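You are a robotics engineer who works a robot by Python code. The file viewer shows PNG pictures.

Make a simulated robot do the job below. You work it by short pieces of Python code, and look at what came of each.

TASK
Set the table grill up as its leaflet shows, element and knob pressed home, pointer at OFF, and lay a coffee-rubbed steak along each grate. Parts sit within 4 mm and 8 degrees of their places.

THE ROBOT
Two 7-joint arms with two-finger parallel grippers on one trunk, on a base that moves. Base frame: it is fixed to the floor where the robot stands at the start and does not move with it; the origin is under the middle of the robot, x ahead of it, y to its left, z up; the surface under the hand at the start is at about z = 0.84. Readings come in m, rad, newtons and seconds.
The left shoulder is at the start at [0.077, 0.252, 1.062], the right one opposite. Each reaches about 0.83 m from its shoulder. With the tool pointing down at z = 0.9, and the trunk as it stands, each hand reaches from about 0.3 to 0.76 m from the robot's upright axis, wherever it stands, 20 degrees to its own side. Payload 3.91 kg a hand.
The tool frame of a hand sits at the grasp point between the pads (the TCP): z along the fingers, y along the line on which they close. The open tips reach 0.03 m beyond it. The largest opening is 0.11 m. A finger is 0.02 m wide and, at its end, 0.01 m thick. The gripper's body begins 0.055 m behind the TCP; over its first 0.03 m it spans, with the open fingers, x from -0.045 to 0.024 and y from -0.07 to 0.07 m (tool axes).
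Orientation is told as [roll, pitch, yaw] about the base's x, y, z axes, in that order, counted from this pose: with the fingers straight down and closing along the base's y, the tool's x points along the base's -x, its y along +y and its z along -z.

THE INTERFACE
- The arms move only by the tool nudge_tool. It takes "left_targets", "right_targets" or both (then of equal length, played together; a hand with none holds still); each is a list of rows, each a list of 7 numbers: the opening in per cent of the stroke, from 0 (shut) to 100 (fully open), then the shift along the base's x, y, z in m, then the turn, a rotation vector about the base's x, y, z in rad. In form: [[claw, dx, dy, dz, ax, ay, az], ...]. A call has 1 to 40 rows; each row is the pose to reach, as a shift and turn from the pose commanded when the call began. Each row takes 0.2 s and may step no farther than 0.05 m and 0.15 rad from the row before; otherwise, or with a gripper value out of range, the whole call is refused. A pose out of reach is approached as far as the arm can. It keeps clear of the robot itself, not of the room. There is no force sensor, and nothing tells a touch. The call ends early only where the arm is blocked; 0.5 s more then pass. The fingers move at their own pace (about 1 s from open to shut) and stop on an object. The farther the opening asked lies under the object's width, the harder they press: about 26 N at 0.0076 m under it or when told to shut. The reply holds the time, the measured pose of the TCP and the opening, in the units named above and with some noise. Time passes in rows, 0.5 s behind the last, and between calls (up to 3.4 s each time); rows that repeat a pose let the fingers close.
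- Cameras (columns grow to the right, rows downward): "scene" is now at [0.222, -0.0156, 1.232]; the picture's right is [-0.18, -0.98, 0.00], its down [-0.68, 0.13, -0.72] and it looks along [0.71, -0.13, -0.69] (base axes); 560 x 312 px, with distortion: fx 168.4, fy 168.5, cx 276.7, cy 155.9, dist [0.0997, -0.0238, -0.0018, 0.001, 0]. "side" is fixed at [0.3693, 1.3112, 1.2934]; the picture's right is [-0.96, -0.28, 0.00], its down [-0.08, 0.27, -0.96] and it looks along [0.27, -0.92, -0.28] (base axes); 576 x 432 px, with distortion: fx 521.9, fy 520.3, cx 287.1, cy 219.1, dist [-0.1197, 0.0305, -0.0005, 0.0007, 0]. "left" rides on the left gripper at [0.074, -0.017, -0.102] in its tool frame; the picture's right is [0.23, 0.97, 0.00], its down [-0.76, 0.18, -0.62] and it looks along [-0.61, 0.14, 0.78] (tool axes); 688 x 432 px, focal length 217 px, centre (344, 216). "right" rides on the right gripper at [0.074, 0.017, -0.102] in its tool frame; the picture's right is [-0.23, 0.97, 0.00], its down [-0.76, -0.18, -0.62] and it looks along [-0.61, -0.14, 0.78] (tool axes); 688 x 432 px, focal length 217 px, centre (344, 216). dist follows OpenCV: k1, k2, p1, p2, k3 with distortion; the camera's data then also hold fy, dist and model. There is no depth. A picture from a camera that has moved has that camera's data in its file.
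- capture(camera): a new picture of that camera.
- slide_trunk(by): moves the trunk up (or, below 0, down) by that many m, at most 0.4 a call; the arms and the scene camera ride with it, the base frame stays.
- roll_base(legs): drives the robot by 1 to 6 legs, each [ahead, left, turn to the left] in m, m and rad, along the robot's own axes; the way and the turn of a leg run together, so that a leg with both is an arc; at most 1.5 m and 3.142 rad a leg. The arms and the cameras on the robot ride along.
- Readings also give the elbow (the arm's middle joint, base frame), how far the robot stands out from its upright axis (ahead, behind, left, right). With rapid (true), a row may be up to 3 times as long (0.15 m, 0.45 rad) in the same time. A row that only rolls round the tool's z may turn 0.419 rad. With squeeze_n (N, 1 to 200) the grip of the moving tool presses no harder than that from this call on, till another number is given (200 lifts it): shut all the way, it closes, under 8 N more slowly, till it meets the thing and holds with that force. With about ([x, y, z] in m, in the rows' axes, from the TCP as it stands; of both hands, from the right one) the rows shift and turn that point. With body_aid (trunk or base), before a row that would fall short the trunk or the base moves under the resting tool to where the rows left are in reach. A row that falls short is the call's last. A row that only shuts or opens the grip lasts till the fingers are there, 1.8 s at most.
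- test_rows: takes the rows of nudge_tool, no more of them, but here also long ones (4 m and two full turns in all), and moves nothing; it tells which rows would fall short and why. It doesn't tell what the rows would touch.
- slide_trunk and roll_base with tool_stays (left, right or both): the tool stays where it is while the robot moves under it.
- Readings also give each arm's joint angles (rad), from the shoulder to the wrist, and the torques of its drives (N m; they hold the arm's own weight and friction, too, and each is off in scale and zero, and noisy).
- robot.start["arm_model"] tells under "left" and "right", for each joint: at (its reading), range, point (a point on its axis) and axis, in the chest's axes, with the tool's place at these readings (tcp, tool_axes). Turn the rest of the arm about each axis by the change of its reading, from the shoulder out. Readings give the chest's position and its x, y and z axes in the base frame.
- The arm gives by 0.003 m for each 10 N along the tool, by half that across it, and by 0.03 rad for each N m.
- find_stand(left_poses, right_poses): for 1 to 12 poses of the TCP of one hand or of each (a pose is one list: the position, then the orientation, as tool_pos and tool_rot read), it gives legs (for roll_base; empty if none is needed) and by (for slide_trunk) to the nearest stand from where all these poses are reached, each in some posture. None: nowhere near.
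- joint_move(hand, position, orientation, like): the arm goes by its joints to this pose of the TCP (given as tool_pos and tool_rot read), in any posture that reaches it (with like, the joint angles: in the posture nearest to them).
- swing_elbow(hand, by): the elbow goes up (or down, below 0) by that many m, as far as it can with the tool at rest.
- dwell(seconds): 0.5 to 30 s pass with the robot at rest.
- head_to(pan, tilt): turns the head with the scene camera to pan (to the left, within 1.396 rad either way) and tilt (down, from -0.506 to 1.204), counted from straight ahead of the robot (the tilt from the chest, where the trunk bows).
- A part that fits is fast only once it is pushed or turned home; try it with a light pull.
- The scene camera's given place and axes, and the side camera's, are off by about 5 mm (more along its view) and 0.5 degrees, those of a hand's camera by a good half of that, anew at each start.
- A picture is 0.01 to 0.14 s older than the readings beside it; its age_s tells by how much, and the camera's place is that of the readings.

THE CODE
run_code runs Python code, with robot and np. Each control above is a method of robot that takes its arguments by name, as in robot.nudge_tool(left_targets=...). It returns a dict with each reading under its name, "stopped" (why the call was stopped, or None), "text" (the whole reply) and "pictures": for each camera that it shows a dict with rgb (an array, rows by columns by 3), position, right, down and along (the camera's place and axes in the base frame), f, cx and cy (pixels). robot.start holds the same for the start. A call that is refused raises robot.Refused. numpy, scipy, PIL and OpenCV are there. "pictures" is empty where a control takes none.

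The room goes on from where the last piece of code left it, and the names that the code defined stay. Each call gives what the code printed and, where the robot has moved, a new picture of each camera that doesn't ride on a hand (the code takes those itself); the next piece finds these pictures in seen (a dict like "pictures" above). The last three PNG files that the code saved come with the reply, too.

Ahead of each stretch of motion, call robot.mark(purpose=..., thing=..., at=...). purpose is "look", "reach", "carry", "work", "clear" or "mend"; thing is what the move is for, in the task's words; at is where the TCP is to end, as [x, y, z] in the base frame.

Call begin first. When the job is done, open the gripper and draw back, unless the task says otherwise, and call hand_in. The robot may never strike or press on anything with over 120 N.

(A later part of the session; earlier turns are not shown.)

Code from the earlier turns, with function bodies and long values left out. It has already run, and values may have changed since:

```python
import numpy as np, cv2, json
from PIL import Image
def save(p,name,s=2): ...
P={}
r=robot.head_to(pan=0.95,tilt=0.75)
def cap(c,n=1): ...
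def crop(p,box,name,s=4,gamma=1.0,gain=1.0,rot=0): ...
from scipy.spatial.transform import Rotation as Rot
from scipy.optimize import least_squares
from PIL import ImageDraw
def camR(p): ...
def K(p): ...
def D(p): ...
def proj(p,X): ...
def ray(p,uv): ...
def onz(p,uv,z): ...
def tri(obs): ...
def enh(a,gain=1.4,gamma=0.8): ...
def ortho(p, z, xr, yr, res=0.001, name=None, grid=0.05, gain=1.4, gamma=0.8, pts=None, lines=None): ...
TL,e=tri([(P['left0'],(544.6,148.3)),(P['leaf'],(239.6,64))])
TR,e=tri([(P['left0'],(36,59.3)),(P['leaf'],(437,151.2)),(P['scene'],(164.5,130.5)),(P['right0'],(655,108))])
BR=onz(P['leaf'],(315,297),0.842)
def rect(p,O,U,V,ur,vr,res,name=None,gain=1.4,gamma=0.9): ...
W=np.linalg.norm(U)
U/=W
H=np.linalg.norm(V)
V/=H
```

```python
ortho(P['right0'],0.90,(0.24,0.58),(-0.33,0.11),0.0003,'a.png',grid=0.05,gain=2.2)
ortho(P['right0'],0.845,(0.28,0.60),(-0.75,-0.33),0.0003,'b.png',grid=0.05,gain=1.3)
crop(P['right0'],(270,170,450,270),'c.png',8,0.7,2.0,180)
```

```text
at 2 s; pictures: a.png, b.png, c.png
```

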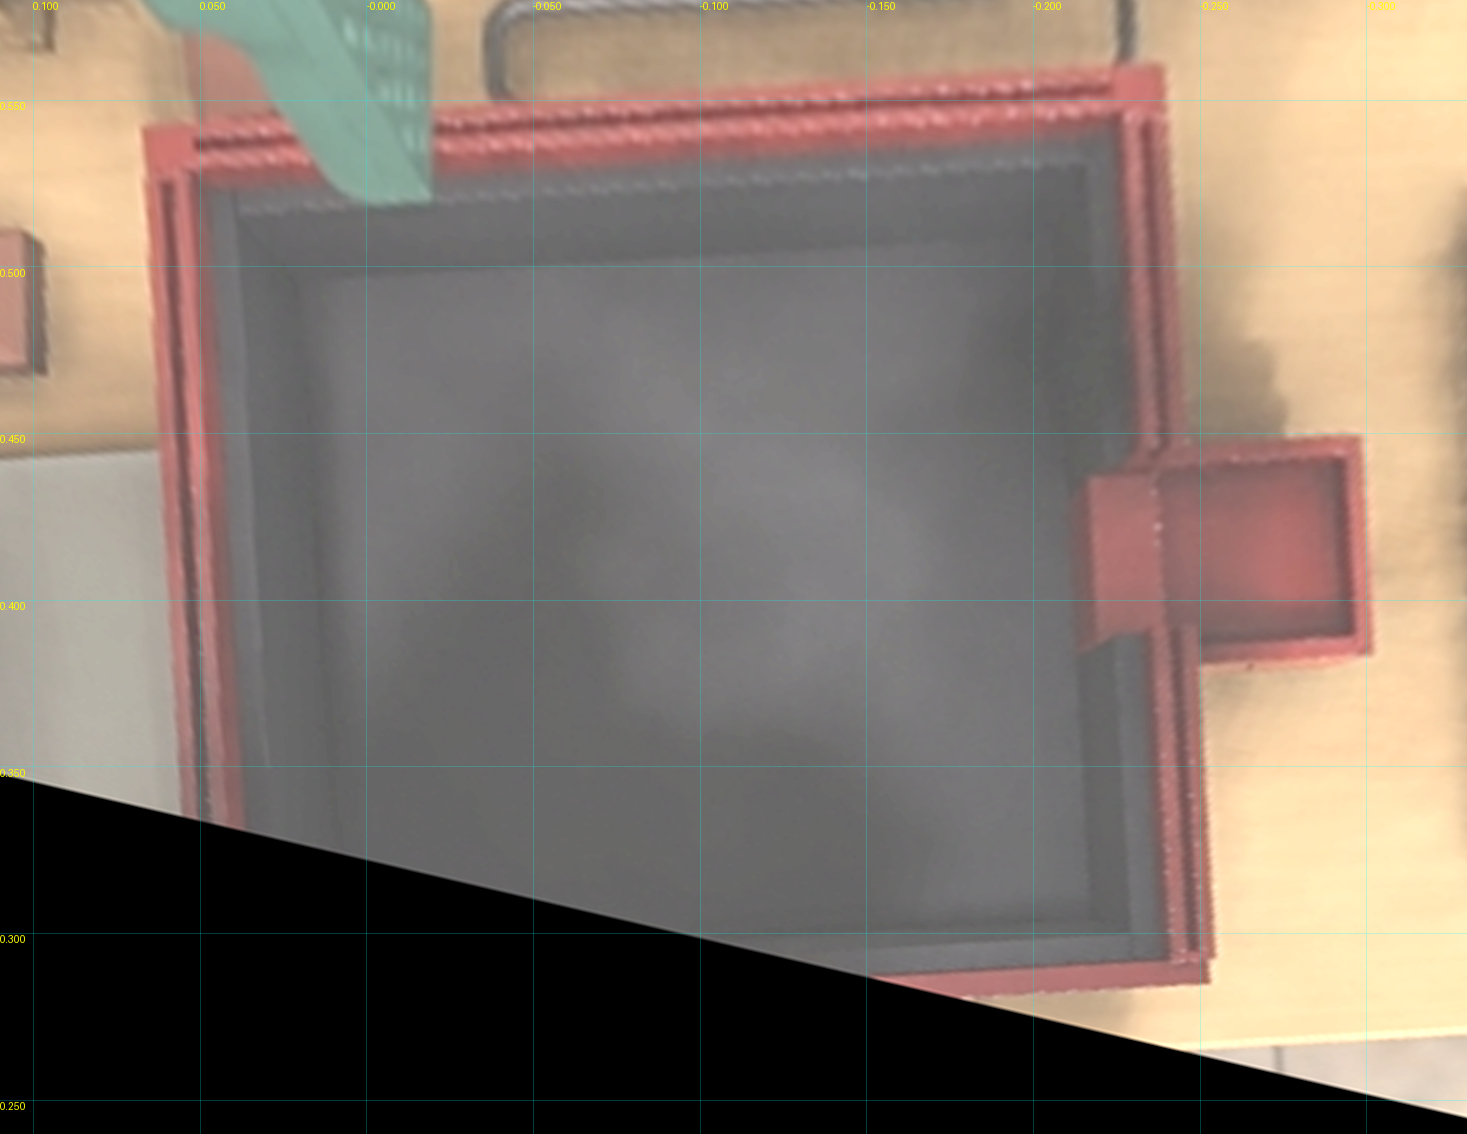

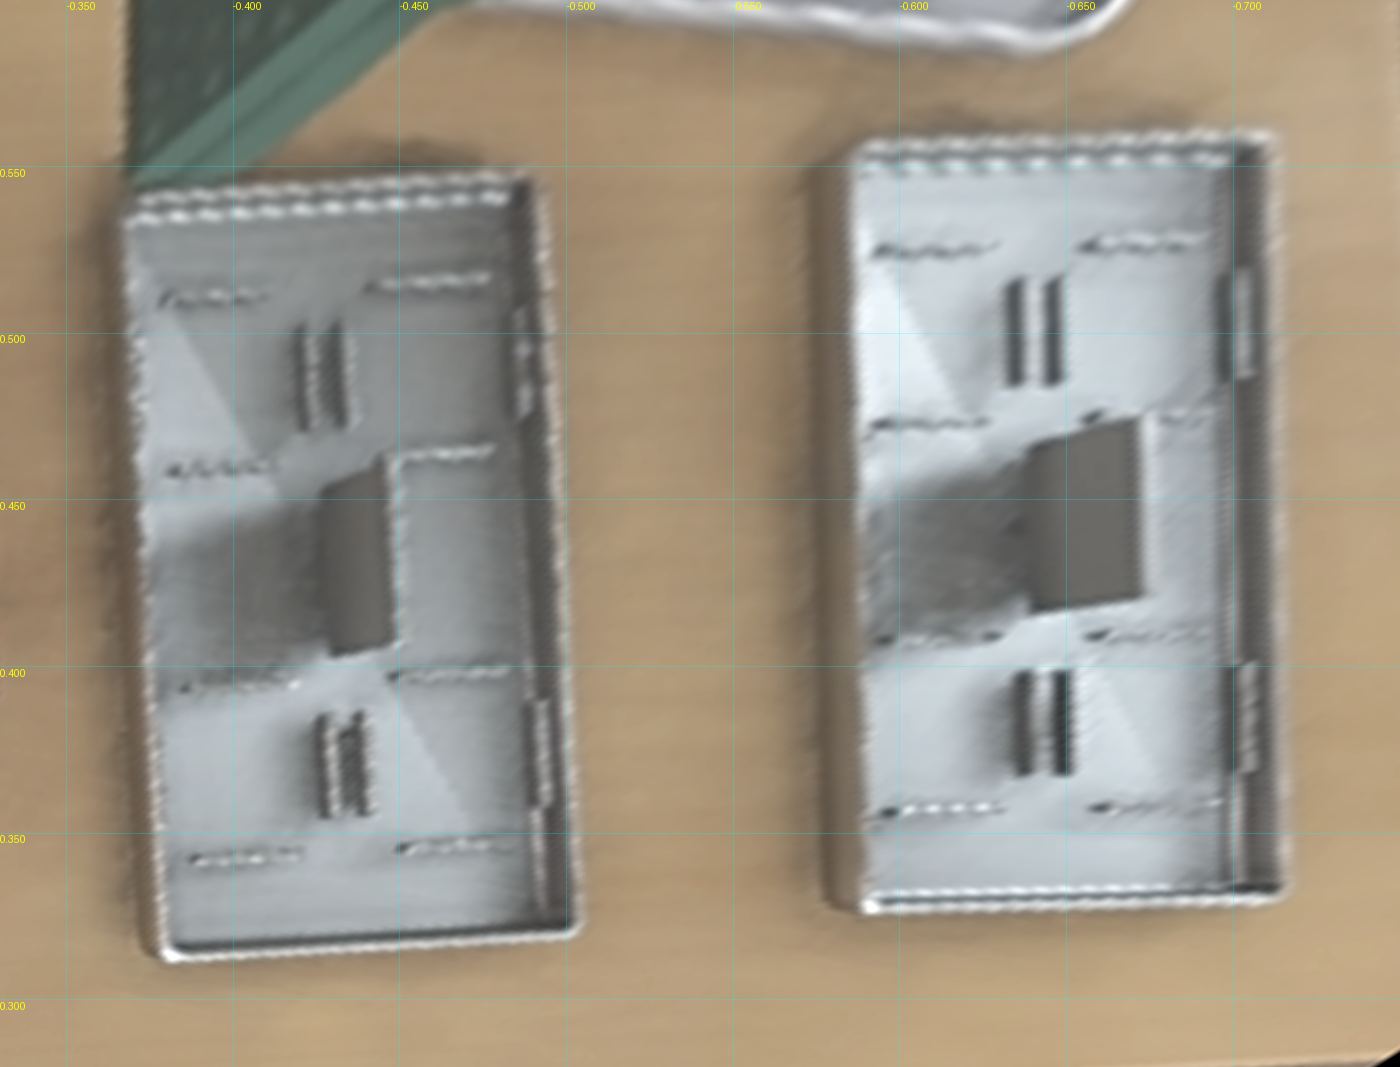

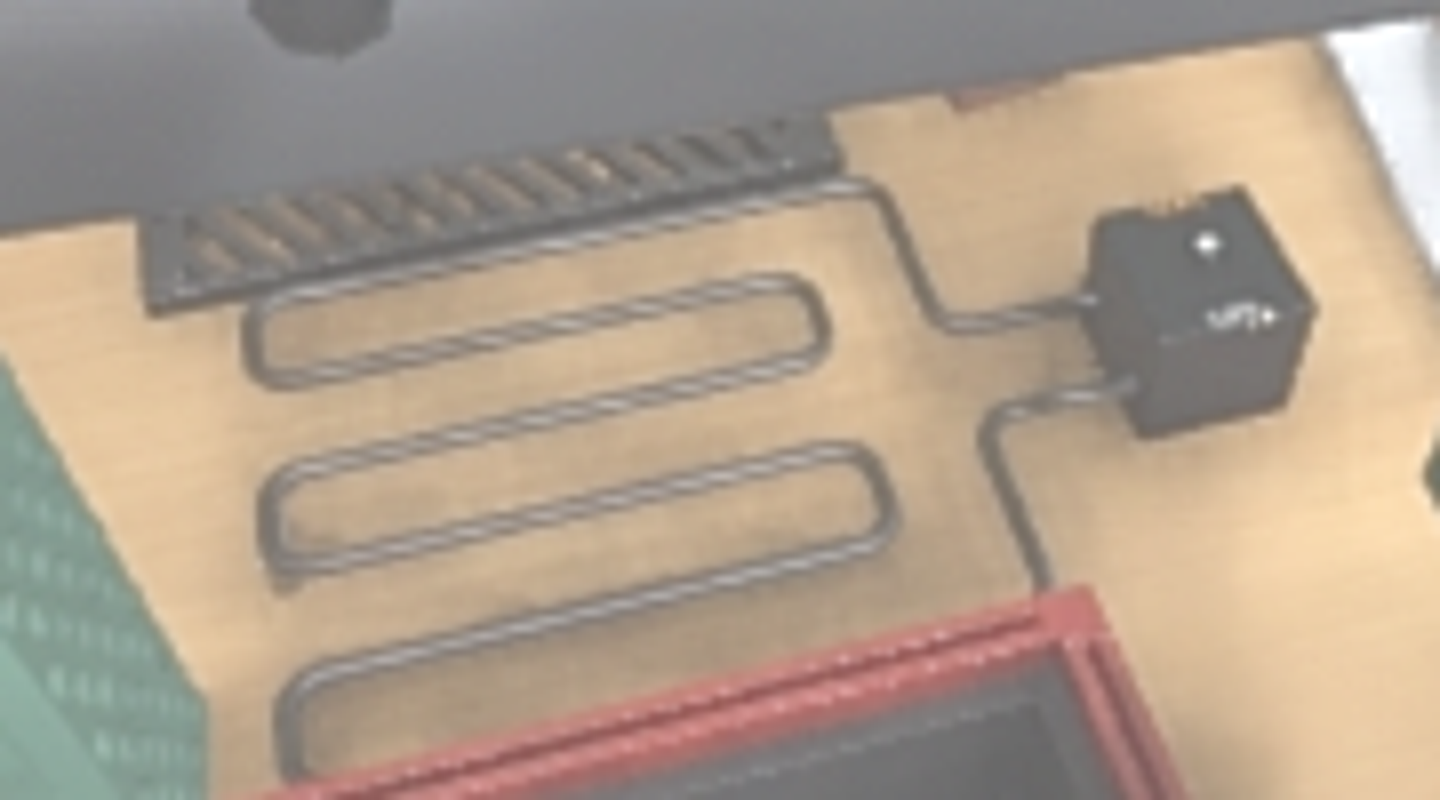

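```python
R0=np.diag([-1.,1,-1])
def rpy2R(r): return Rot.from_euler('xyz',r).as_matrix()@R0
def R2rpy(R): return Rot.from_matrix(R@R0.T).as_euler('xyz')
def Rz(a): return Rot.from_rotvec([0,0,a]).as_matrix()
def Ry(a): return Rot.from_rotvec([0,a,0]).as_matrix()
def Rx(a): return Rot.from_rotvec([a,0,0]).as_matrix()
def down(yaw=0,pitch=0,roll=0): return rpy2R([roll,pitch,yaw])
S=robot.start
cmd={h:dict(p=np.array(S[h+'_tool_pos'],float),R=rpy2R(S[h+'_tool_rot']),g=100.) for h in('left','right')}
last=r
def row(h,p,R,g):
    c=cmd[h]
    return [float(g)]+[float(v) for v in (np.asarray(p)-c['p'])]+[float(v) for v in Rot.from_matrix(R@c['R'].T).as_rotvec()]
def test(h,poses):
    rows=[row(h,p,R,100) for p,R in poses]
    t=robot.test_rows(**{h+'_targets':rows}); return t
t=test('right',[([0.43,-0.43,1.0],down()),([0.43,-0.43,0.87],down()),([0.445,-0.64,0.95],down()),([0.445,-0.64,0.87],down()),([0.41,-0.03,0.95],down()),([0.41,-0.03,0.87],down())]);print(t)
t=test('right',[([0.6,-0.3,1.0],down()),([0.67,-0.30,0.87],down(np.pi/2)),([0.83,-0.29,0.95],down()),([0.83,-0.29,0.85],down())]);print(t['text'])
t=test('left',[([0.55,0.3,1.2],down()),([0.52,0.42,0.85],down()),([0.66,0.5,0.85],down()),([0.79,0.45,0.85],down())]);print(t['text'])
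print(robot.find_stand(left_poses=[[0.79,0.45,0.85,0,0,0],[0.52,0.42,0.85,0,0,0],[0.35,-0.0,0.87,0,0,0]]))
print(robot.find_stand(right_poses=[[0.83,-0.29,0.85,0,0,0],[0.35,-0.18,0.87,0,0,0]]))
```

```text
{'stopped': None, 'text': 'right hand would fall short: row 3, 4, 5 (row 3: joint 7 at its end (1 is at the shoulder); short by 0.072 m and 0.0 rad; another posture of the arm reaches the last pose; with body_aid the robot looks for a place from which the rows are in reach)', 'right hand would fall short': 'row 3, 4, 5 (row 3: joint 7 at its end (1 is at the shoulder); short by 0.072 m and 0.0 rad; another posture of the arm reaches the last pose; with body_aid the robot looks for a place from which the rows are in reach)', 'pictures': {}}
right hand would fall short: row 2, 3, 4 (row 2: joint 7 at its end (1 is at the shoulder); short by 0.105 m and 1.117 rad; no clear posture reaches the last pose from here; it does with the base 0.2 m ahead and 0.0 to the left; with body_aid the robot looks for a place from which the rows are in reach)
left hand would fall short: row 4 (row 4: joint 2 at its end (1 is at the shoulder); short by 0.129 m and 0.0 rad; no clear posture reaches the last pose from here; it does with the base 0.2 m ahead and 0.0 to the left; with body_aid the robot looks for a place from which the rows are in reach)
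{'stopped': None, 'text': 'legs: [[0.075, 0.075, 0.0], [0.0, 0.0, -0.524]]\nby: 0.0', 'legs': [[0.075, 0.075, 0.0], [0.0, 0.0, -0.524]], 'by': 0.0, 'pictures': {}}
{'stopped': None, 'text': 'legs: [[0.15, -0.225, 0.0], [0.0, 0.0, 0.262]]\nby: 0.1', 'legs': [[0.15, -0.225, 0.0], [0.0, 0.0, 0.262]], 'by': 0.1, 'pictures': {}}
at 2 s; pictures: scene, side
```

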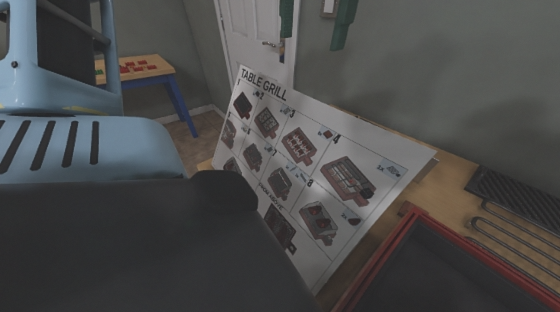

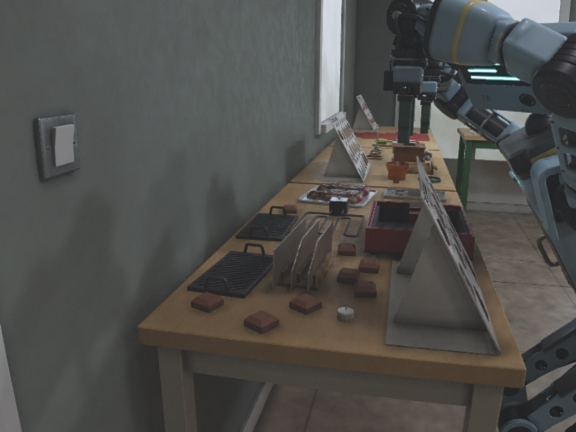

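```python
AM=S['arm_model']
def chestT(rd):
    return np.array(rd['chest position'],float),np.array(rd['chest axes'],float).T
def fk_local(h,q):
    m=AM[h]; R=np.eye(3); t=np.zeros(3); pts=[]; axs=[]
    for i in range(7):
        a=np.array(m['axis'][i]);a/=np.linalg.norm(a); p=np.array(m['point'][i])
        pts.append(R@p+t); axs.append(R@a)
        Ri=Rot.from_rotvec(a*(q[i]-m['at'][i])).as_matrix()
        t=t+R@(p-Ri@p); R=R@Ri
    return R@np.array(m['tcp'])+t, R@np.array(m['tool_axes']).T, np.array(pts), np.array(axs)
def fk(h,q,ch):
    p,R,pts,axs=fk_local(h,q); c,C=ch
    return C@p+c, C@R, pts@C.T+c, axs@C.T
ch0=chestT(S)
for h in('left','right'):
    p,R,pts,axs=fk(h,S[h+'_joint angles'],ch0); print(p,R2rpy(R));print(np.round(pts,3)); print(S[h+'_elbow'])
    print(np.linalg.norm(pts[3]-pts[1]),np.linalg.norm(pts[5]-pts[3]))
im=Image.fromarray(enh(P['side0']['rgb'],1.8)).resize((1728,1296),Image.BICUBIC);d=ImageDraw.Draw(im)
for x in np.arange(-0.1,0.41,0.05):
    L=[tuple((proj(P['side0'],[x,0.1,z])+0.5)*3) for z in np.arange(0.3,1.5,0.05)];L=[l for l in L if np.isfinite(l[0])]
    d.line(L,fill=(0,255,255)); d.text(L[12],'%.2f'%x,fill=(255,255,0))
for z in np.arange(0.3,1.5,0.1):
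    L=[tuple((proj(P['side0'],[x,0.1,z])+0.5)*3) for x in np.arange(-0.1,0.41,0.05)]
    d.line(L,fill=(0,255,255)); d.text(L[-1],'%.2f'%z,fill=(255,255,0))
im.crop((900,0,1728,1296)).save('a.png')
```

```text
[0.43174743 0.31721245 1.20124165] [-0.00030778 -0.00156541  0.0018978 ]
[[0.077 0.182 1.062]
 [0.077 0.252 1.062]
 [0.101 0.322 1.129]
 [0.181 0.469 1.295]
 [0.266 0.434 1.339]
 [0.431 0.317 1.391]
 [0.432 0.317 1.336]]
[0.1784, 0.4708, 1.2962]
0.3342118322896156 0.3086552805199886
[ 0.40937764 -0.14018147  1.16855929] [-1.17544487e-03 -4.96315401e-05 -1.69556965e-03]
[[ 0.077 -0.182  1.062]
 [ 0.077 -0.252  1.062]
 [ 0.152 -0.304  1.103]
 [ 0.335 -0.402  1.213]
 [ 0.375 -0.326  1.27 ]
 [ 0.409 -0.14   1.359]
 [ 0.409 -0.14   1.304]]
[0.3363, -0.4006, 1.2124]
0.33414734329550405 0.30864962010466385
at 2 s; pictures: a.png
```

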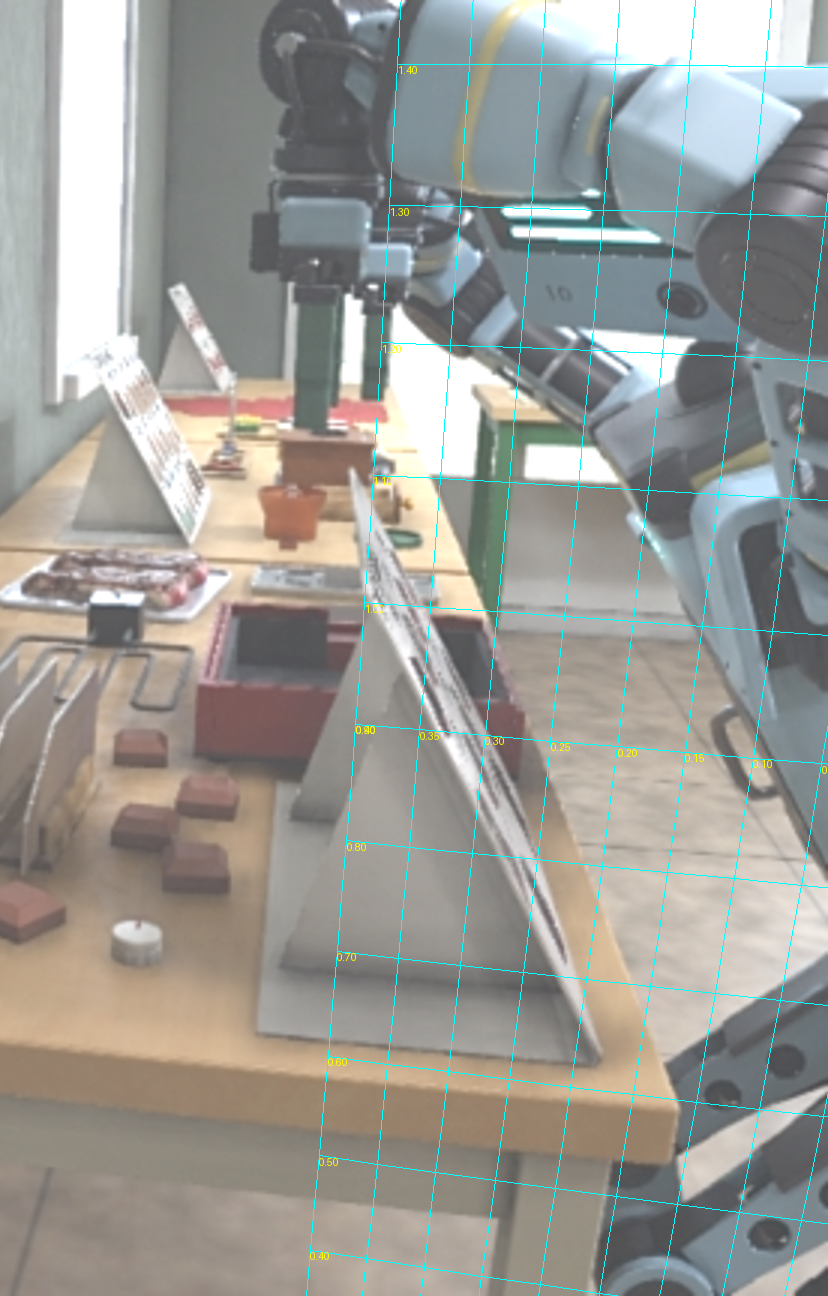

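```python
def jac(h,q,ch):
    p,R,pts,axs=fk(h,q,ch)
    J=np.vstack([np.cross(axs,p-pts).T,axs.T]); return p,R,J,pts
def lims(h): a=np.array(AM[h]['range']); return a[:,0],a[:,1]
def swivel(h,pts):
    s,e,w=pts[1],pts[3],pts[5]; n=(w-s)/np.linalg.norm(w-s)
    up=np.array([0,0,1.])-n*n[2]; up/=np.linalg.norm(up)
    out=np.cross(up,n)*(1 if h=='left' else -1)
    v=e-s; return np.arctan2(v@up,v@out)   # 0 = level outward, 90 = up
def ik(h,p,R,ch,q0,sw=None,free=False):
    lo,hi=lims(h)
    if free: lo=lo-10;hi=hi+10
    def f(q):
        pp,RR,pts,_=fk(h,q,ch)
        e=[(pp-p)*10,Rot.from_matrix(RR@R.T).as_rotvec()*2]
        if sw is not None: e.append([ (swivel(h,pts)-sw+np.pi)%(2*np.pi)-np.pi])
        else: e.append((q-q0)*0.003)
        return np.concatenate(e)
    s=least_squares(f,np.clip(q0,lo+1e-4,hi-1e-4),bounds=(lo,hi),max_nfev=60)
    return s.x,np.linalg.norm(s.fun[:6])
qR=np.array(S['right_joint angles']);qL=np.array(S['left_joint angles'])
print('swivel now',np.degrees(swivel('right',fk('right',qR,ch0)[2])),np.degrees(swivel('left',fk('left',qL,ch0)[2])))
np.set_printoptions(precision=3,suppress=True,linewidth=160)
for p in ([0.43,-0.43,0.89],[0.445,-0.64,0.89],[0.41,-0.03,0.89]):
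    print(p);q=qR.copy()
    for sw in (30,60,80,0,-20,-45):
        q,e=ik('right',np.array(p),down(),ch0,qR if sw in(30,0) else q,np.radians(sw),free=True); print(sw,q,round(e,4))
```

```text
swivel now -2.846515566353866 21.50177007861853
[0.43, -0.43, 0.89]
30 [ 3.297  1.081 -2.973  2.005 -1.253  1.145 -2.634] 0.0
60 [ 3.304  0.657 -3.289  2.005 -0.822  0.751 -2.917] 0.0
80 [ 3.23   0.382 -3.456  2.005 -0.321  0.583 -3.331] 0.0
0 [ 2.303  1.414 -1.701  2.005 -1.531  1.593 -2.552] 0.0
-20 [ 1.203  1.252 -0.418  2.005 -1.707  1.896 -2.567] 0.0
-45 [ 1.042  0.906 -0.017  2.005 -1.981  2.262 -2.683] 0.0
[0.445, -0.64, 0.89]
30 [ 3.257  1.197 -3.076  1.363 -1.138  1.265 -3.319] 0.0
60 [ 3.187  0.883 -3.435  1.363 -0.636  1.    -3.556] 0.0
80 [ 3.073  0.688 -3.632  1.363 -0.223  0.905 -3.81 ] 0.0
0 [ 2.379  1.461 -1.794  1.363 -1.549  1.596 -3.242] 0.0
-20 [ 1.213  1.342 -0.361  1.364 -1.818  1.822 -3.268] 0.0
-45 [ 1.11   1.081  0.085  1.364 -2.199  2.08  -3.397] 0.0
[0.41, -0.03, 0.89]
30 [ 2.595  0.268 -1.992  1.987 -1.249  1.148 -1.588] 0.0
60 [ 2.945  0.026 -2.358  1.987 -0.814  0.757 -1.872] 0.0
80 [ 3.124 -0.192 -2.55   1.987 -0.316  0.593 -2.281] 0.0
0 [ 2.162  0.352 -1.544  1.987 -1.532  1.593 -1.506] 0.0
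-20 [ 1.869  0.302 -1.242  1.987 -1.711  1.895 -1.522] 0.0
-45 [ 1.553  0.134 -0.913  1.987 -1.99   2.258 -1.64 ] 0.0
at 2 s; pictures: none, as the robot has not moved
```

```python
deg=np.radians
# state vector: x,y,z,roll,pitch,yaw(unwrapped),opening%
st={h:np.r_[S[h+'_tool_pos'],S[h+'_tool_rot'],100.] for h in('left','right')}
def W(p=None,yaw=None,g=None,pitch=None,roll=None,v=0.045,b=0.04,x=None,y=None,z=None,dz=None,w=0.14):
    return dict(p=p,yaw=yaw,g=g,pitch=pitch,roll=roll,v=v,b=b,x=x,y=y,z=z,dz=dz,w=w)
def gp(width): return float(np.clip(width/0.11*100,0,100))
def plan(s0,wps):
    V=[np.array(s0,float)];sp=[];bl=[];ws=[]
    for w in wps:
        s=V[-1].copy()
        if w['p'] is not None: s[:3]=w['p']
        for k,i in(('x',0),('y',1),('z',2),('roll',3),('pitch',4),('yaw',5),('g',6)):
            if w[k] is not None: s[i]=w[k]
        if w['dz'] is not None: s[2]+=w['dz']
        V.append(s);sp.append(w['v']);bl.append(w['b']);ws.append(w['w'])
    n=len(wps);L=[max(np.linalg.norm(V[i+1][:3]-V[i][:3]),1e-4) for i in range(n)]
    dense=[V[0]];dv=[];dw=[]
    for i in range(n):
        f0=min(bl[i-1]/L[i],0.5) if i>0 else 0
        f1=min(bl[i]/L[i],0.5) if i<n-1 else 0
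        a=V[i]+(V[i+1]-V[i])*f0;b=V[i+1]-(V[i+1]-V[i])*f1
        for t in np.linspace(0,1,41)[1:]: dense.append(a+(b-a)*t);dv.append(sp[i]);dw.append(ws[i])
        if i<n-1 and f1>0:
            c=V[i+1]+(V[i+2]-V[i+1])*min(bl[i]/L[i+1],0.5)
            for t in np.linspace(0,1,21)[1:]:
                dense.append((1-t)**2*b+2*t*(1-t)*V[i+1]+t*t*c);dv.append(sp[i]*(1-t)+sp[i+1]*t);dw.append(ws[i])
    dense=np.array(dense);Rs=Rot.from_euler('xyz',dense[:,3:6])
    ang=(Rs[1:]*Rs[:-1].inv()).magnitude();dist=np.linalg.norm(np.diff(dense[:,:3],axis=0),axis=1)
    c=np.r_[0,np.cumsum(np.maximum(np.maximum(dist/np.array(dv),ang/np.array(dw)),1e-7))]
    T=c[-1]
    if T<=1.0: ts=np.array([T])
    else:
        N=int(np.ceil(T+1.0)); wts=np.ones(N); wts[0]=0.55; wts[-1]=0.45
        ts=np.cumsum(wts)/wts.sum()*T
    return np.array([[np.interp(t,c,dense[:,k]) for k in range(7)] for t in ts])
def torows(s0,tr):
    Rb=Rot.from_euler('xyz',s0[3:6]);rows=[];prev=np.zeros(3)
    for s in tr:
        rv=(Rot.from_euler('xyz',s[3:6])*Rb.inv()).as_rotvec();m=np.linalg.norm(rv)
        if m>1e-6:
            alt=rv-2*np.pi*rv/m
            if np.linalg.norm(alt-prev)<np.linalg.norm(rv-prev): rv=alt
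        prev=rv
        rows.append([float(np.clip(s[6],0,100))]+[float(v) for v in s[:3]-s0[:3]]+[float(v) for v in rv])
    return rows
def tst(h,wps,s0=None):
    tr=plan(st[h],wps); 
    if len(tr)>40: tr=tr[np.unique(np.linspace(0,len(tr)-1,40).round().astype(int))]
    t=robot.test_rows(**{h+'_targets':torows(st[h],tr)}); print(len(tr),'rows:',t['text']); return tr
def show(rd,hs=('left','right')):
    for h in hs:
        q=np.array(rd[h+'_joint angles']);pts=fk(h,q,chestT(rd))[2]
        print(h,'pos',np.round(rd[h+'_tool_pos'],4).tolist(),'rot',np.round(np.degrees(rd[h+'_tool_rot']),1),'w',rd[h+'_gripper_width'],'err mm',np.round((np.array(rd[h+'_tool_pos'])-st[h][:3])*1000,1),'\n   q',q,'elbow',rd[h+'_elbow'],'sw %.0f'%np.degrees(swivel(h,pts)),'tq',rd[h+'_joint torques'])
    print('t',rd['t'],'stopped',rd['stopped'],'base',rd['robot x, y, heading'],'chest',rd['chest position'],rd['chest axes'][0])
    extra=[k for k in rd if k not in S]
    if extra: print({k:rd[k] for k in extra})
LOG=[]
def run(trs,quiet=False,**kw):
    global last
    n=max(len(t) for t in trs.values())
    trs={h:np.array(list(t)+[t[-1]]*(n-len(t))) for h,t in trs.items()}
    k=int(np.ceil(n/40)); 
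    for idx in np.array_split(np.arange(n),k):
        q0={h:np.array(last[h+'_joint angles']) for h in trs}; s0={h:st[h].copy() for h in trs}
        rd=robot.nudge_tool(**{h+'_targets':torows(st[h],t[idx]) for h,t in trs.items()},**kw); last=rd
        for h,t in trs.items():
            st[h]=t[idx][-1].copy(); LOG.append((h,s0[h],q0[h],t[idx],np.array(rd[h+'_joint angles']),chestT(rd)))
        if rd['stopped']: print('STOPPED',rd['text']); break
    if not quiet: show(rd,tuple(trs))
    return rd
def go(h,wps,**kw): return run({h:plan(st[h],wps)},**kw)
def snap(c,name,n=3):
    p=cap(c,n); p['cam']=c; p['rd']={k:v for k,v in last.items() if k not in('pictures','text')}; P[name]=p; return p
for k,c in(('right0','right'),('left0','left'),('scene','scene'),('leaf','scene'),('side0','side')): P[k]['cam']=c
tst('right',[W((0.43,-0.43,1.0),yaw=deg(-178)),W(z=0.88),W(z=0.97),W((0.41,-0.03,0.97)),W(z=0.89)]);
tst('right',[W((0.445,-0.64,1.0),yaw=deg(-178)),W(z=0.88),W(z=0.97),W((0.41,-0.15,0.97)),W(z=0.89)]);
```

```text
37 rows: every row is in reach
39 rows: every row is in reach
at 2 s; pictures: scene, side
```

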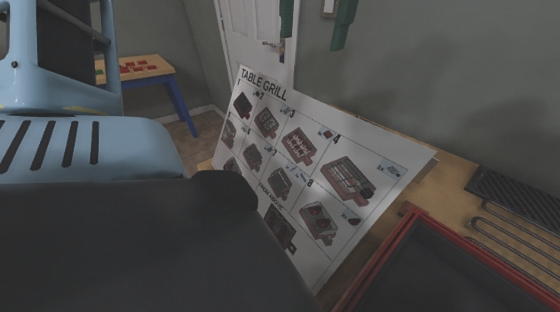

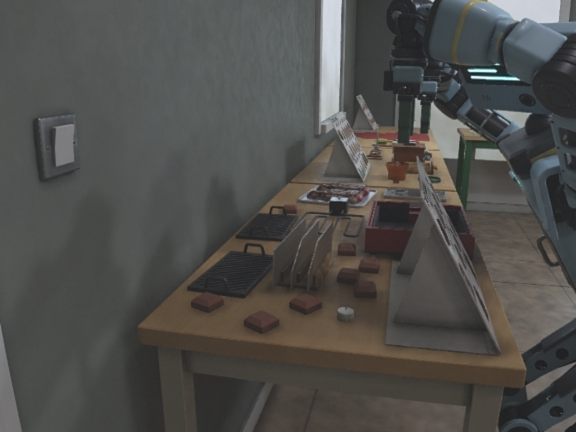

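```python
robot.mark(purpose="look", thing="grill body and trays", at=[0.409,-0.14,1.169])
last=robot.head_to(pan=-0.25,tilt=0.95)
snap('scene','s1',6)
robot.mark(purpose="reach", thing="first briquette tray", at=[0.43,-0.43,0.88])
go('right',[W((0.42,-0.26,1.06),yaw=deg(-90),g=70)])
p=snap('right','r1',6); print({k:v for k,v in p.items() if k not in('rgb','rd')})
crop(p,(0,0,688,432),'a.png',2.3,0.8,1.4)
crop(P['s1'],(0,0,560,312),'b.png',2.8,0.8,1.4)
```

```text
right pos [0.4197, -0.262, 1.0597] rot [ -0.1   0.2 -90.1] w 0.0768 err mm [-0.3 -2.  -0.3] 
   q [ 2.704  0.979 -1.649  2.023 -1.107  1.778 -0.489] elbow [0.2577, -0.5129, 1.1723] sw 2 tq [12.83, -3.44, 5.22, -1.92, 0.07, 0.31, 0.0]
t 7.4 stopped None base [0.0012, -0.0005, -0.002] chest [0.0601, 0.0006, 1.0715] [0.8448, 0.0, -0.5352]
{"right joints allow a turn about the tool's z of": [3.491, -2.618]}
{'position': array([ 0.437, -0.186,  1.162]), 'right': array([ 0.974, -0.229, -0.002]), 'down': array([-0.178, -0.763,  0.621]), 'along': array([-0.143, -0.604, -0.784]), 'f': 216.8, 'cx': 344.0, 'cy': 216.0, 'age_s': 0.037, 'cam': 'right'}
at 7 s; pictures: scene, side, a.png, b.png
```

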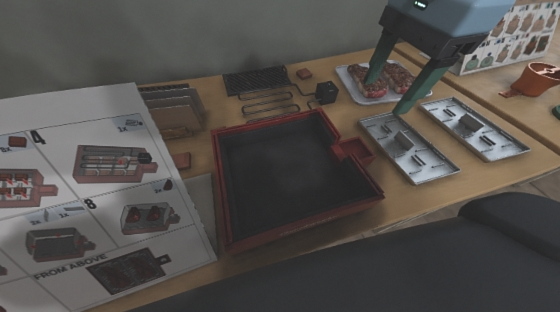

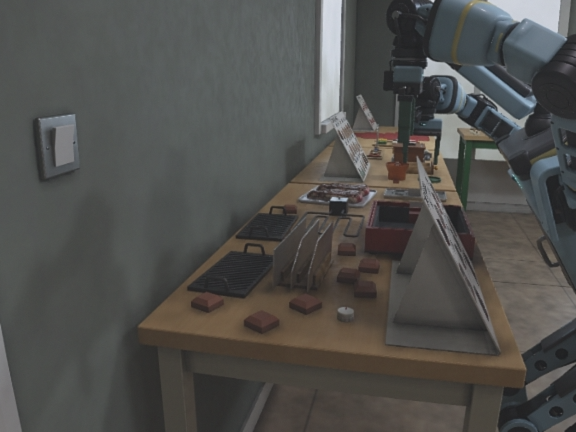

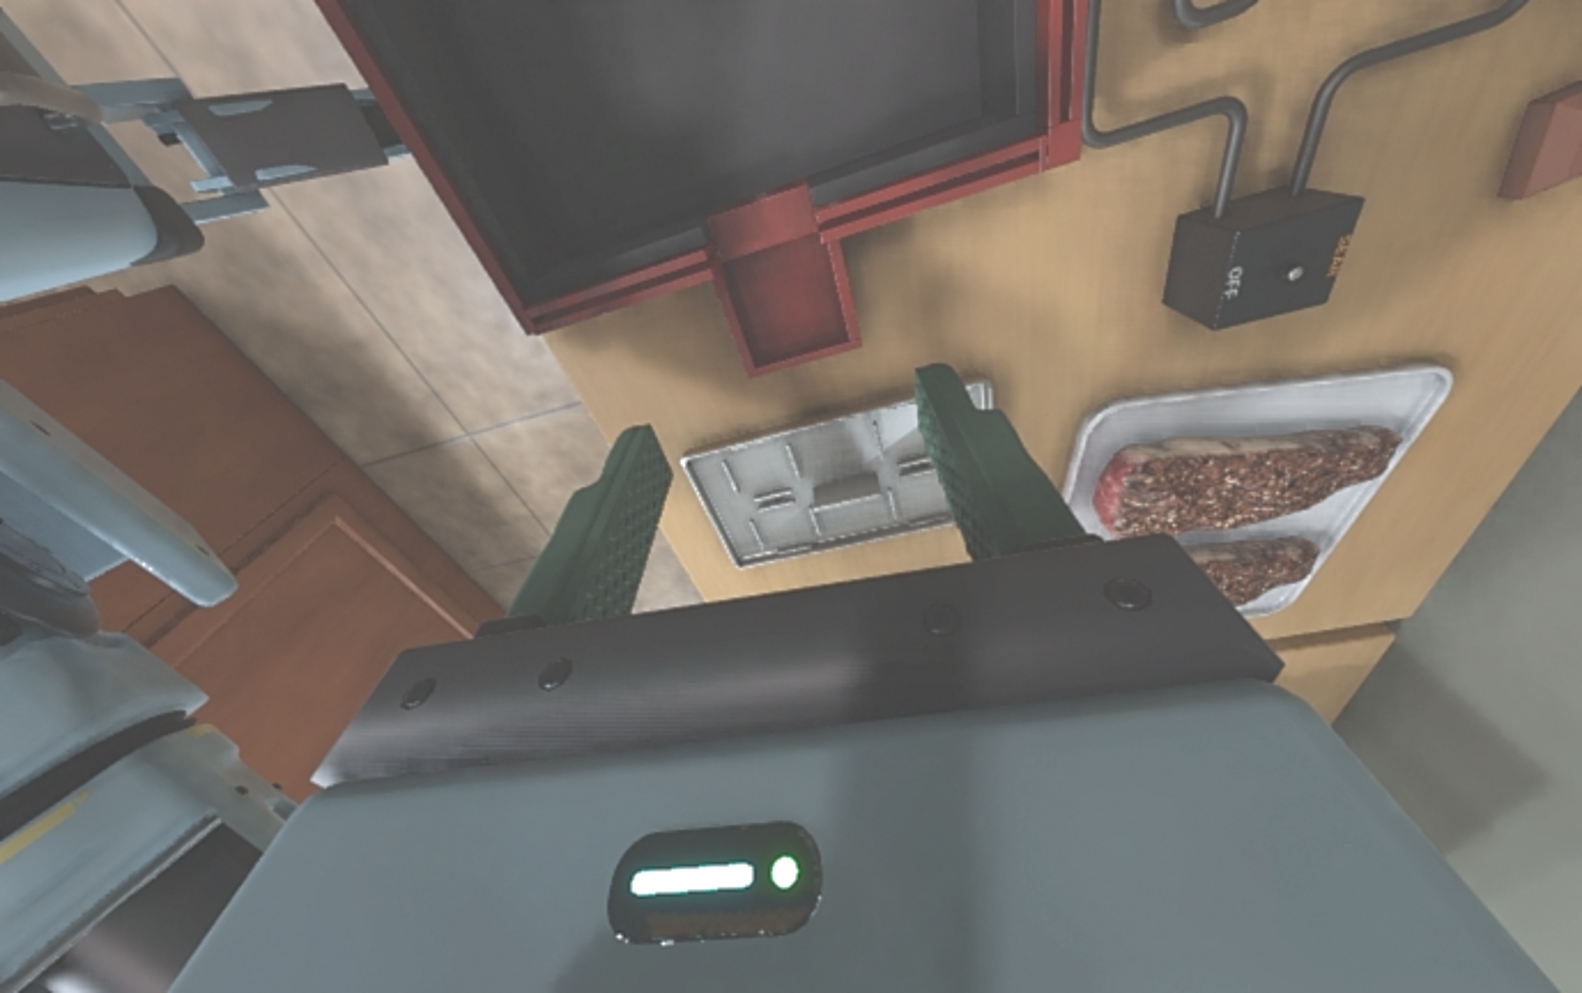

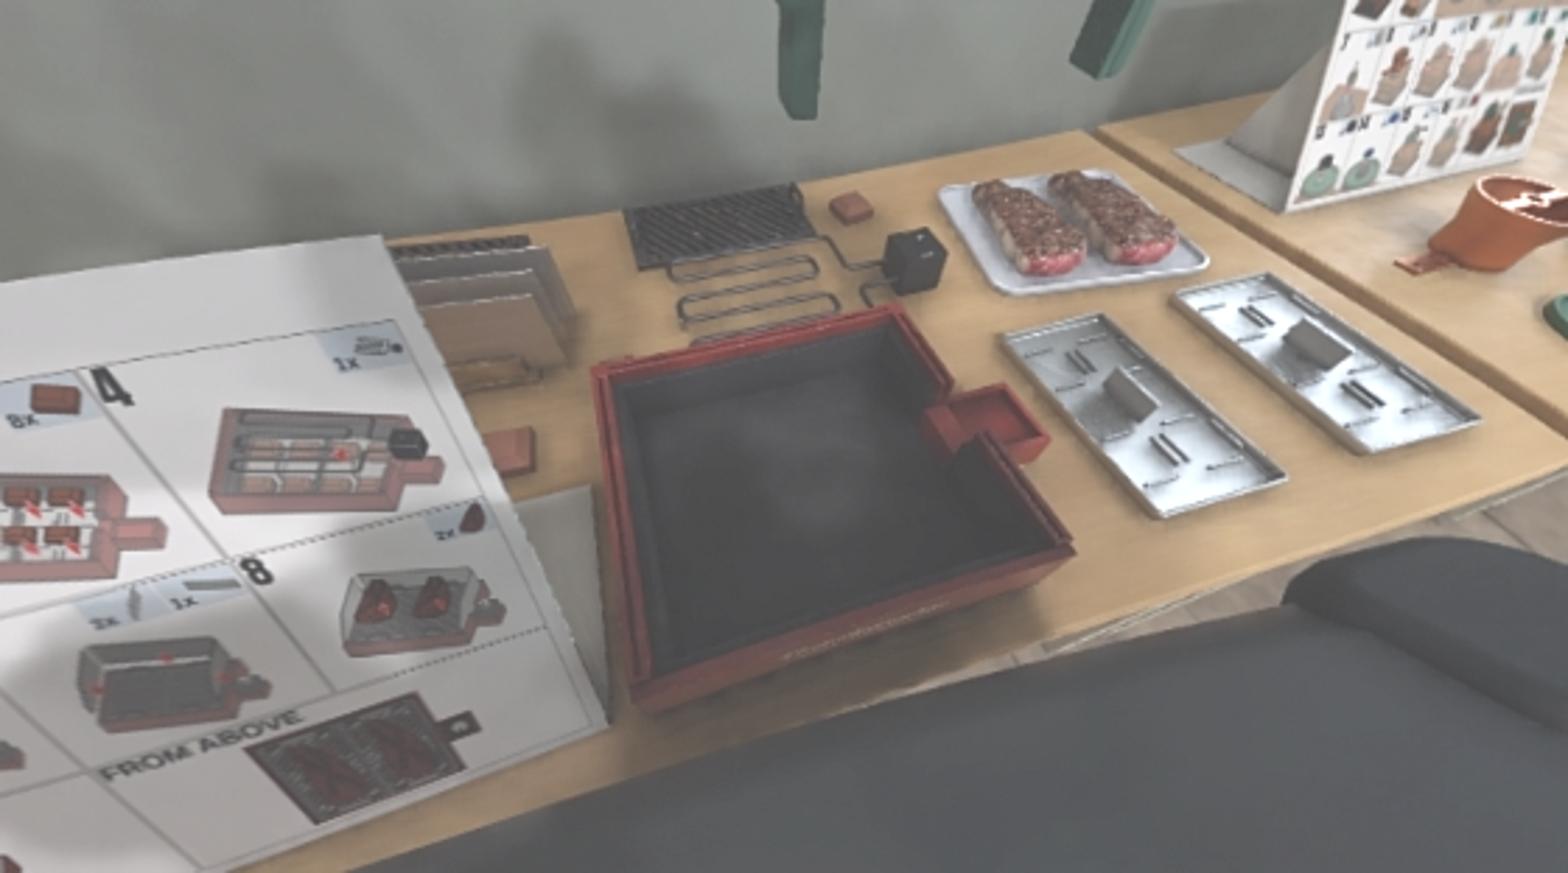

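```python
go('right',[W((0.428,-0.43,0.96),yaw=deg(-177.7),g=35)])
p=snap('right','r2',6); print({k:v for k,v in p.items() if k not in('rgb','rd')})
crop(p,(0,0,688,432),'a.png',2.3,0.8,1.3)
```

```text
right pos [0.4275, -0.4305, 0.9589] rot [   0.1   -0.2 -178. ] w 0.0381 err mm [-0.5 -0.5 -1.1] 
   q [ 2.641  1.384 -1.855  1.972 -1.403  1.731  0.552] elbow [0.161, -0.5757, 1.0964] sw -3 tq [10.42, -5.81, 6.41, -0.15, 0.15, 0.27, 0.1]
t 10.5 stopped None base [0.0012, -0.0005, -0.002] chest [0.0601, 0.0006, 1.071] [0.8445, 0.0, -0.5355]
{"right joints allow a turn about the tool's z of": [2.443, -3.491]}
{'position': array([ 0.503, -0.444,  1.063]), 'right': array([-0.192, -0.982,  0.002]), 'down': array([-0.766,  0.151,  0.624]), 'along': array([-0.613,  0.118, -0.781]), 'f': 216.8, 'cx': 344.0, 'cy': 216.0, 'age_s': 0.036, 'cam': 'right'}
at 10 s; pictures: scene, side, a.png
```

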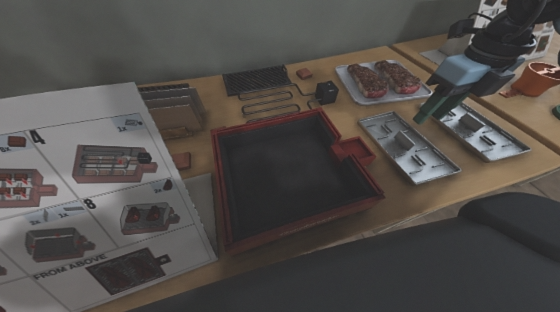

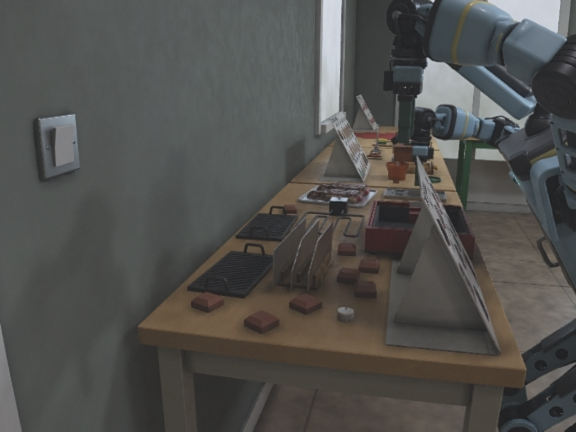

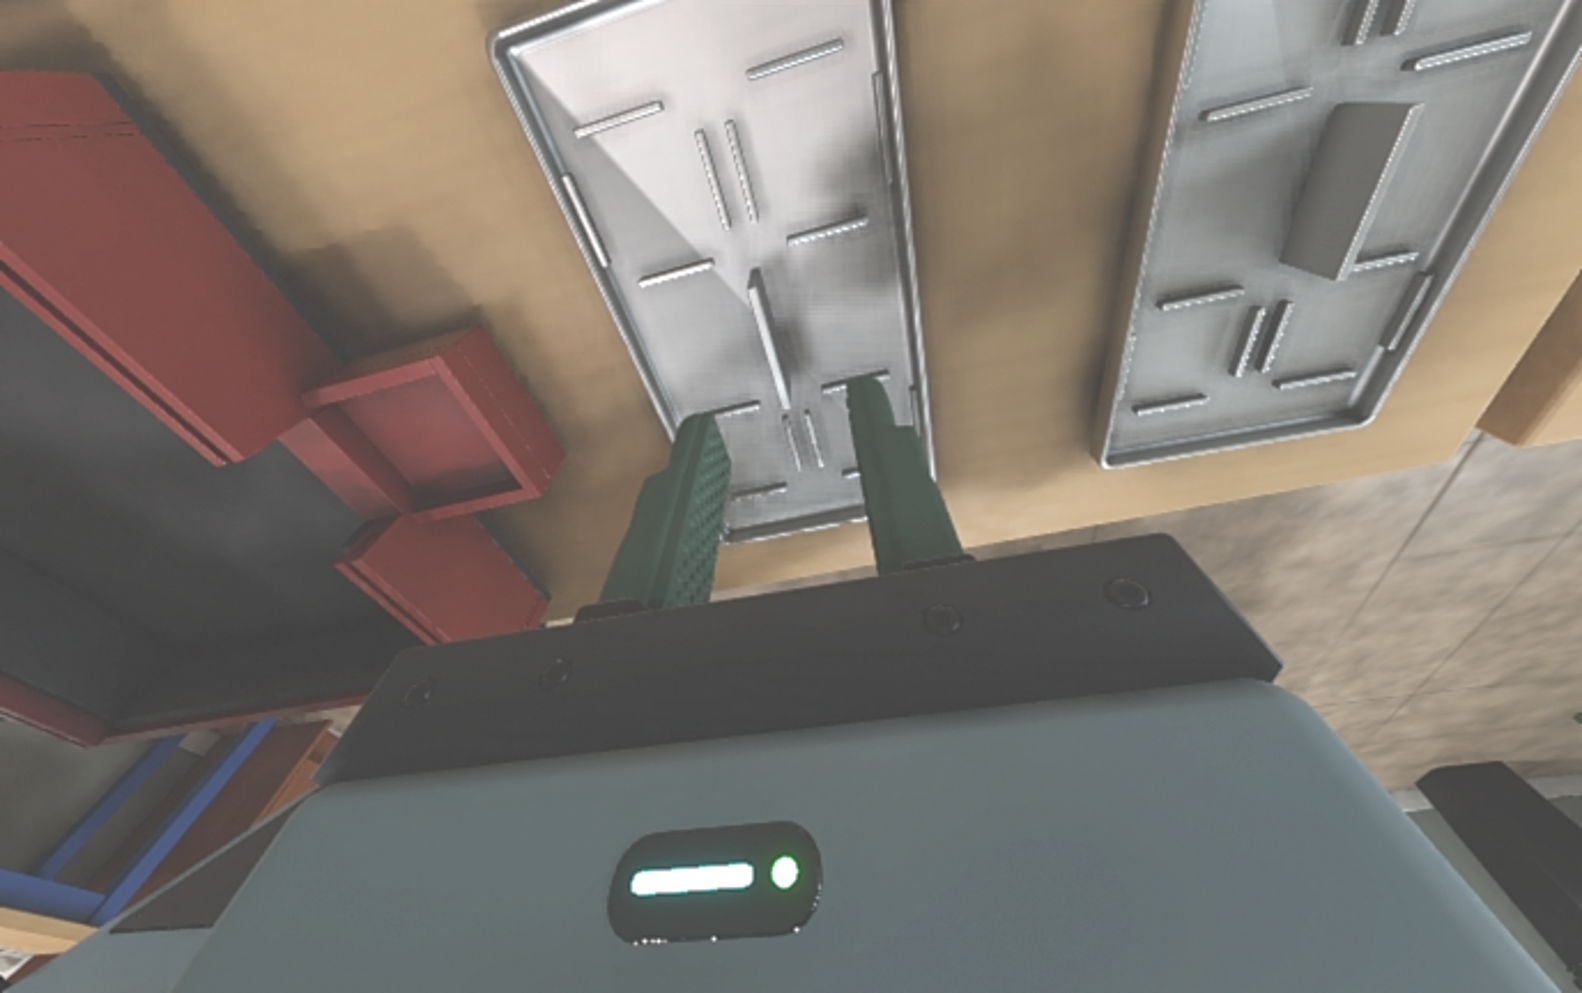

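```python
def patches(items,name,half=10,z=11,cols=6,gain=1.6,gamma=0.8,auto=True):
    # items: (label,picture,uv) ; centre of patch = uv, ticks each 2 px
    n=len(items);sz=2*half*z;rows=(n+cols-1)//cols
    out=Image.new('RGB',(cols*(sz+4),rows*(sz+4)),(0,0,0));d=ImageDraw.Draw(out,'RGBA')
    for k,(lab,p,uv) in enumerate(items):
        ox,oy=(k%cols)*(sz+4),(k//cols)*(sz+4)
        if not np.all(np.isfinite(uv)): continue
        g=(np.arange(sz)+0.5-sz/2)/z
        mx,my=np.meshgrid(uv[0]+g,uv[1]+g)
        a=cv2.remap(p['rgb'],mx.astype(np.float32),my.astype(np.float32),cv2.INTER_CUBIC).astype(float)
        if auto:
            lo,hi=np.percentile(a,0.5),np.percentile(a,99.5);a=(np.clip((a-lo)/(hi-lo+1e-6),0,1)**0.8*255).astype(np.uint8)
        else: a=enh(a,gain,gamma)
        out.paste(Image.fromarray(a),(ox,oy))
        c=sz/2
        for t in range(-half,half+1,2):
            d.line([(ox+c+t*z,oy),(ox+c+t*z,oy+6)],fill=(0,255,255,255));d.line([(ox,oy+c+t*z),(ox+6,oy+c+t*z)],fill=(0,255,255,255))
        d.line([(ox+c-6,oy+c),(ox+c+6,oy+c)],fill=(0,255,0,255));d.line([(ox+c,oy+c-6),(ox+c,oy+c+6)],fill=(0,255,0,255))
        d.text((ox+10,oy+10),'%s (%.1f,%.1f)'%(lab,uv[0],uv[1]),fill=(255,255,0,255))
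    out.save(name)
def px(X,Y,s,box=(0,0)): return np.array([X/s+box[0]-0.5,Y/s+box[1]-0.5])
OB={
 'SFR':{'right0':px(484,229,2),'r1':px(751,377,2.3),'r2':px(541,497,2.3),'s1':px(1050,438,2.8)},
 'SBR':{'right0':px(525,303,2),'r1':px(861,345,2.3),'r2':px(440,355,2.3),'s1':px(1003,383,2.8)},
 'BBR':{'right0':px(628,391,2),'r1':px(1080,161,2.3),'s1':px(898,304,2.8)},
 'BFR':{'right0':px(474,47,2),'r1':px(528,333,2.3),'s1':px(1075,550,2.8)},
 'shaft':{'right0':px(598,479,2),'r1':px(1295,273,2.3),'s1':px(925,236,2.8)},
 'T1a':{'right0':px(381,274,2),'r1':px(815,507,2.3),'r2':px(786,405,2.3),'s1':px(1158,402,2.8)},
 'T1b':{'right0':px(413,329,2),'r1':px(880,494,2.3),'r2':px(753,286,2.3),'s1':px(1121,366,2.8)},
 'T2a':{'right0':px(205,336,2),'r2':px(1342,277,2.3),'s1':px(1351,352,2.8)},
 'T2b':{'right0':px(249,378,2),'r2':px(1420,104,2.3),'s1':px(1302,319,2.8)},
 'T1c':{'right0':px(376,143,2),'r1':px(683,460,2.3),'s1':px(1160,517,2.8)},
 'T2c':{'right0':px(188,224,2),'r2':px(1104,466,2.3),'s1':px(1366,453,2.8)},
}
for k,o in OB.items():
    X,e=tri([(P[n],uv) for n,uv in o.items() if n!='s1']); print(k,np.round(X,4),e,np.round(proj(P['s1'],X)-o['s1'],1))
it=[(k+' '+n,P[n],uv) for k,o in OB.items() for n,uv in o.items()]
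patches(it[:24],'a.png');patches(it[24:],'b.png')
```

```text
SFR [ 0.386 -0.306  0.886] [array([ 0.7, -0.9]), array([1.9, 0.5]), array([0.5, 1.4])] [ 2.5 -1.2]
SBR [ 0.453 -0.302  0.885] [array([ 1. , -0.4]), array([2.4, 0.5]), array([2.6, 3.1])] [ 2.3 -1.2]
BBR [ 0.544 -0.231  0.922] [array([0., 0.]), array([-0. ,  0.1])] [ 2.7 -2. ]
BFR [ 0.288 -0.244  0.918] [array([0.8, 0. ]), array([0.1, 0.8])] [ 3.2 -2.4]
shaft [ 0.581 -0.263  0.996] [array([-0.4, -0.5]), array([ 2.1, -0.9])] [  7.  -15.4]
T1a [ 0.401 -0.423  0.872] [array([ 1. , -0.7]), array([1.7, 0. ]), array([1.4, 2.5])] [1.3 0.7]
T1b [ 0.452 -0.421  0.877] [array([ 1.6, -1.7]), array([3.1, 1.4]), array([1.5, 3.8])] [ 1.3 -1.7]
T2a [ 0.415 -0.631  0.874] [array([ 1.8, -0.2]), array([3.6, 1.2])] [ 2.6 -1.7]
T2b [ 0.466 -0.63   0.875] [array([ 1.5, -0.2]), array([3.8, 1.1])] [ 2.6 -2.1]
T1c [ 0.314 -0.366  0.865] [array([ 1.2, -0.3]), array([0.2, 1.1])] [ 3.7 -3.8]
T2c [ 0.328 -0.574  0.855] [array([1.7, 0.1]), array([1.7, 1.1])] [ 2.9 -2.5]
at 10 s; pictures: a.png, b.png
```

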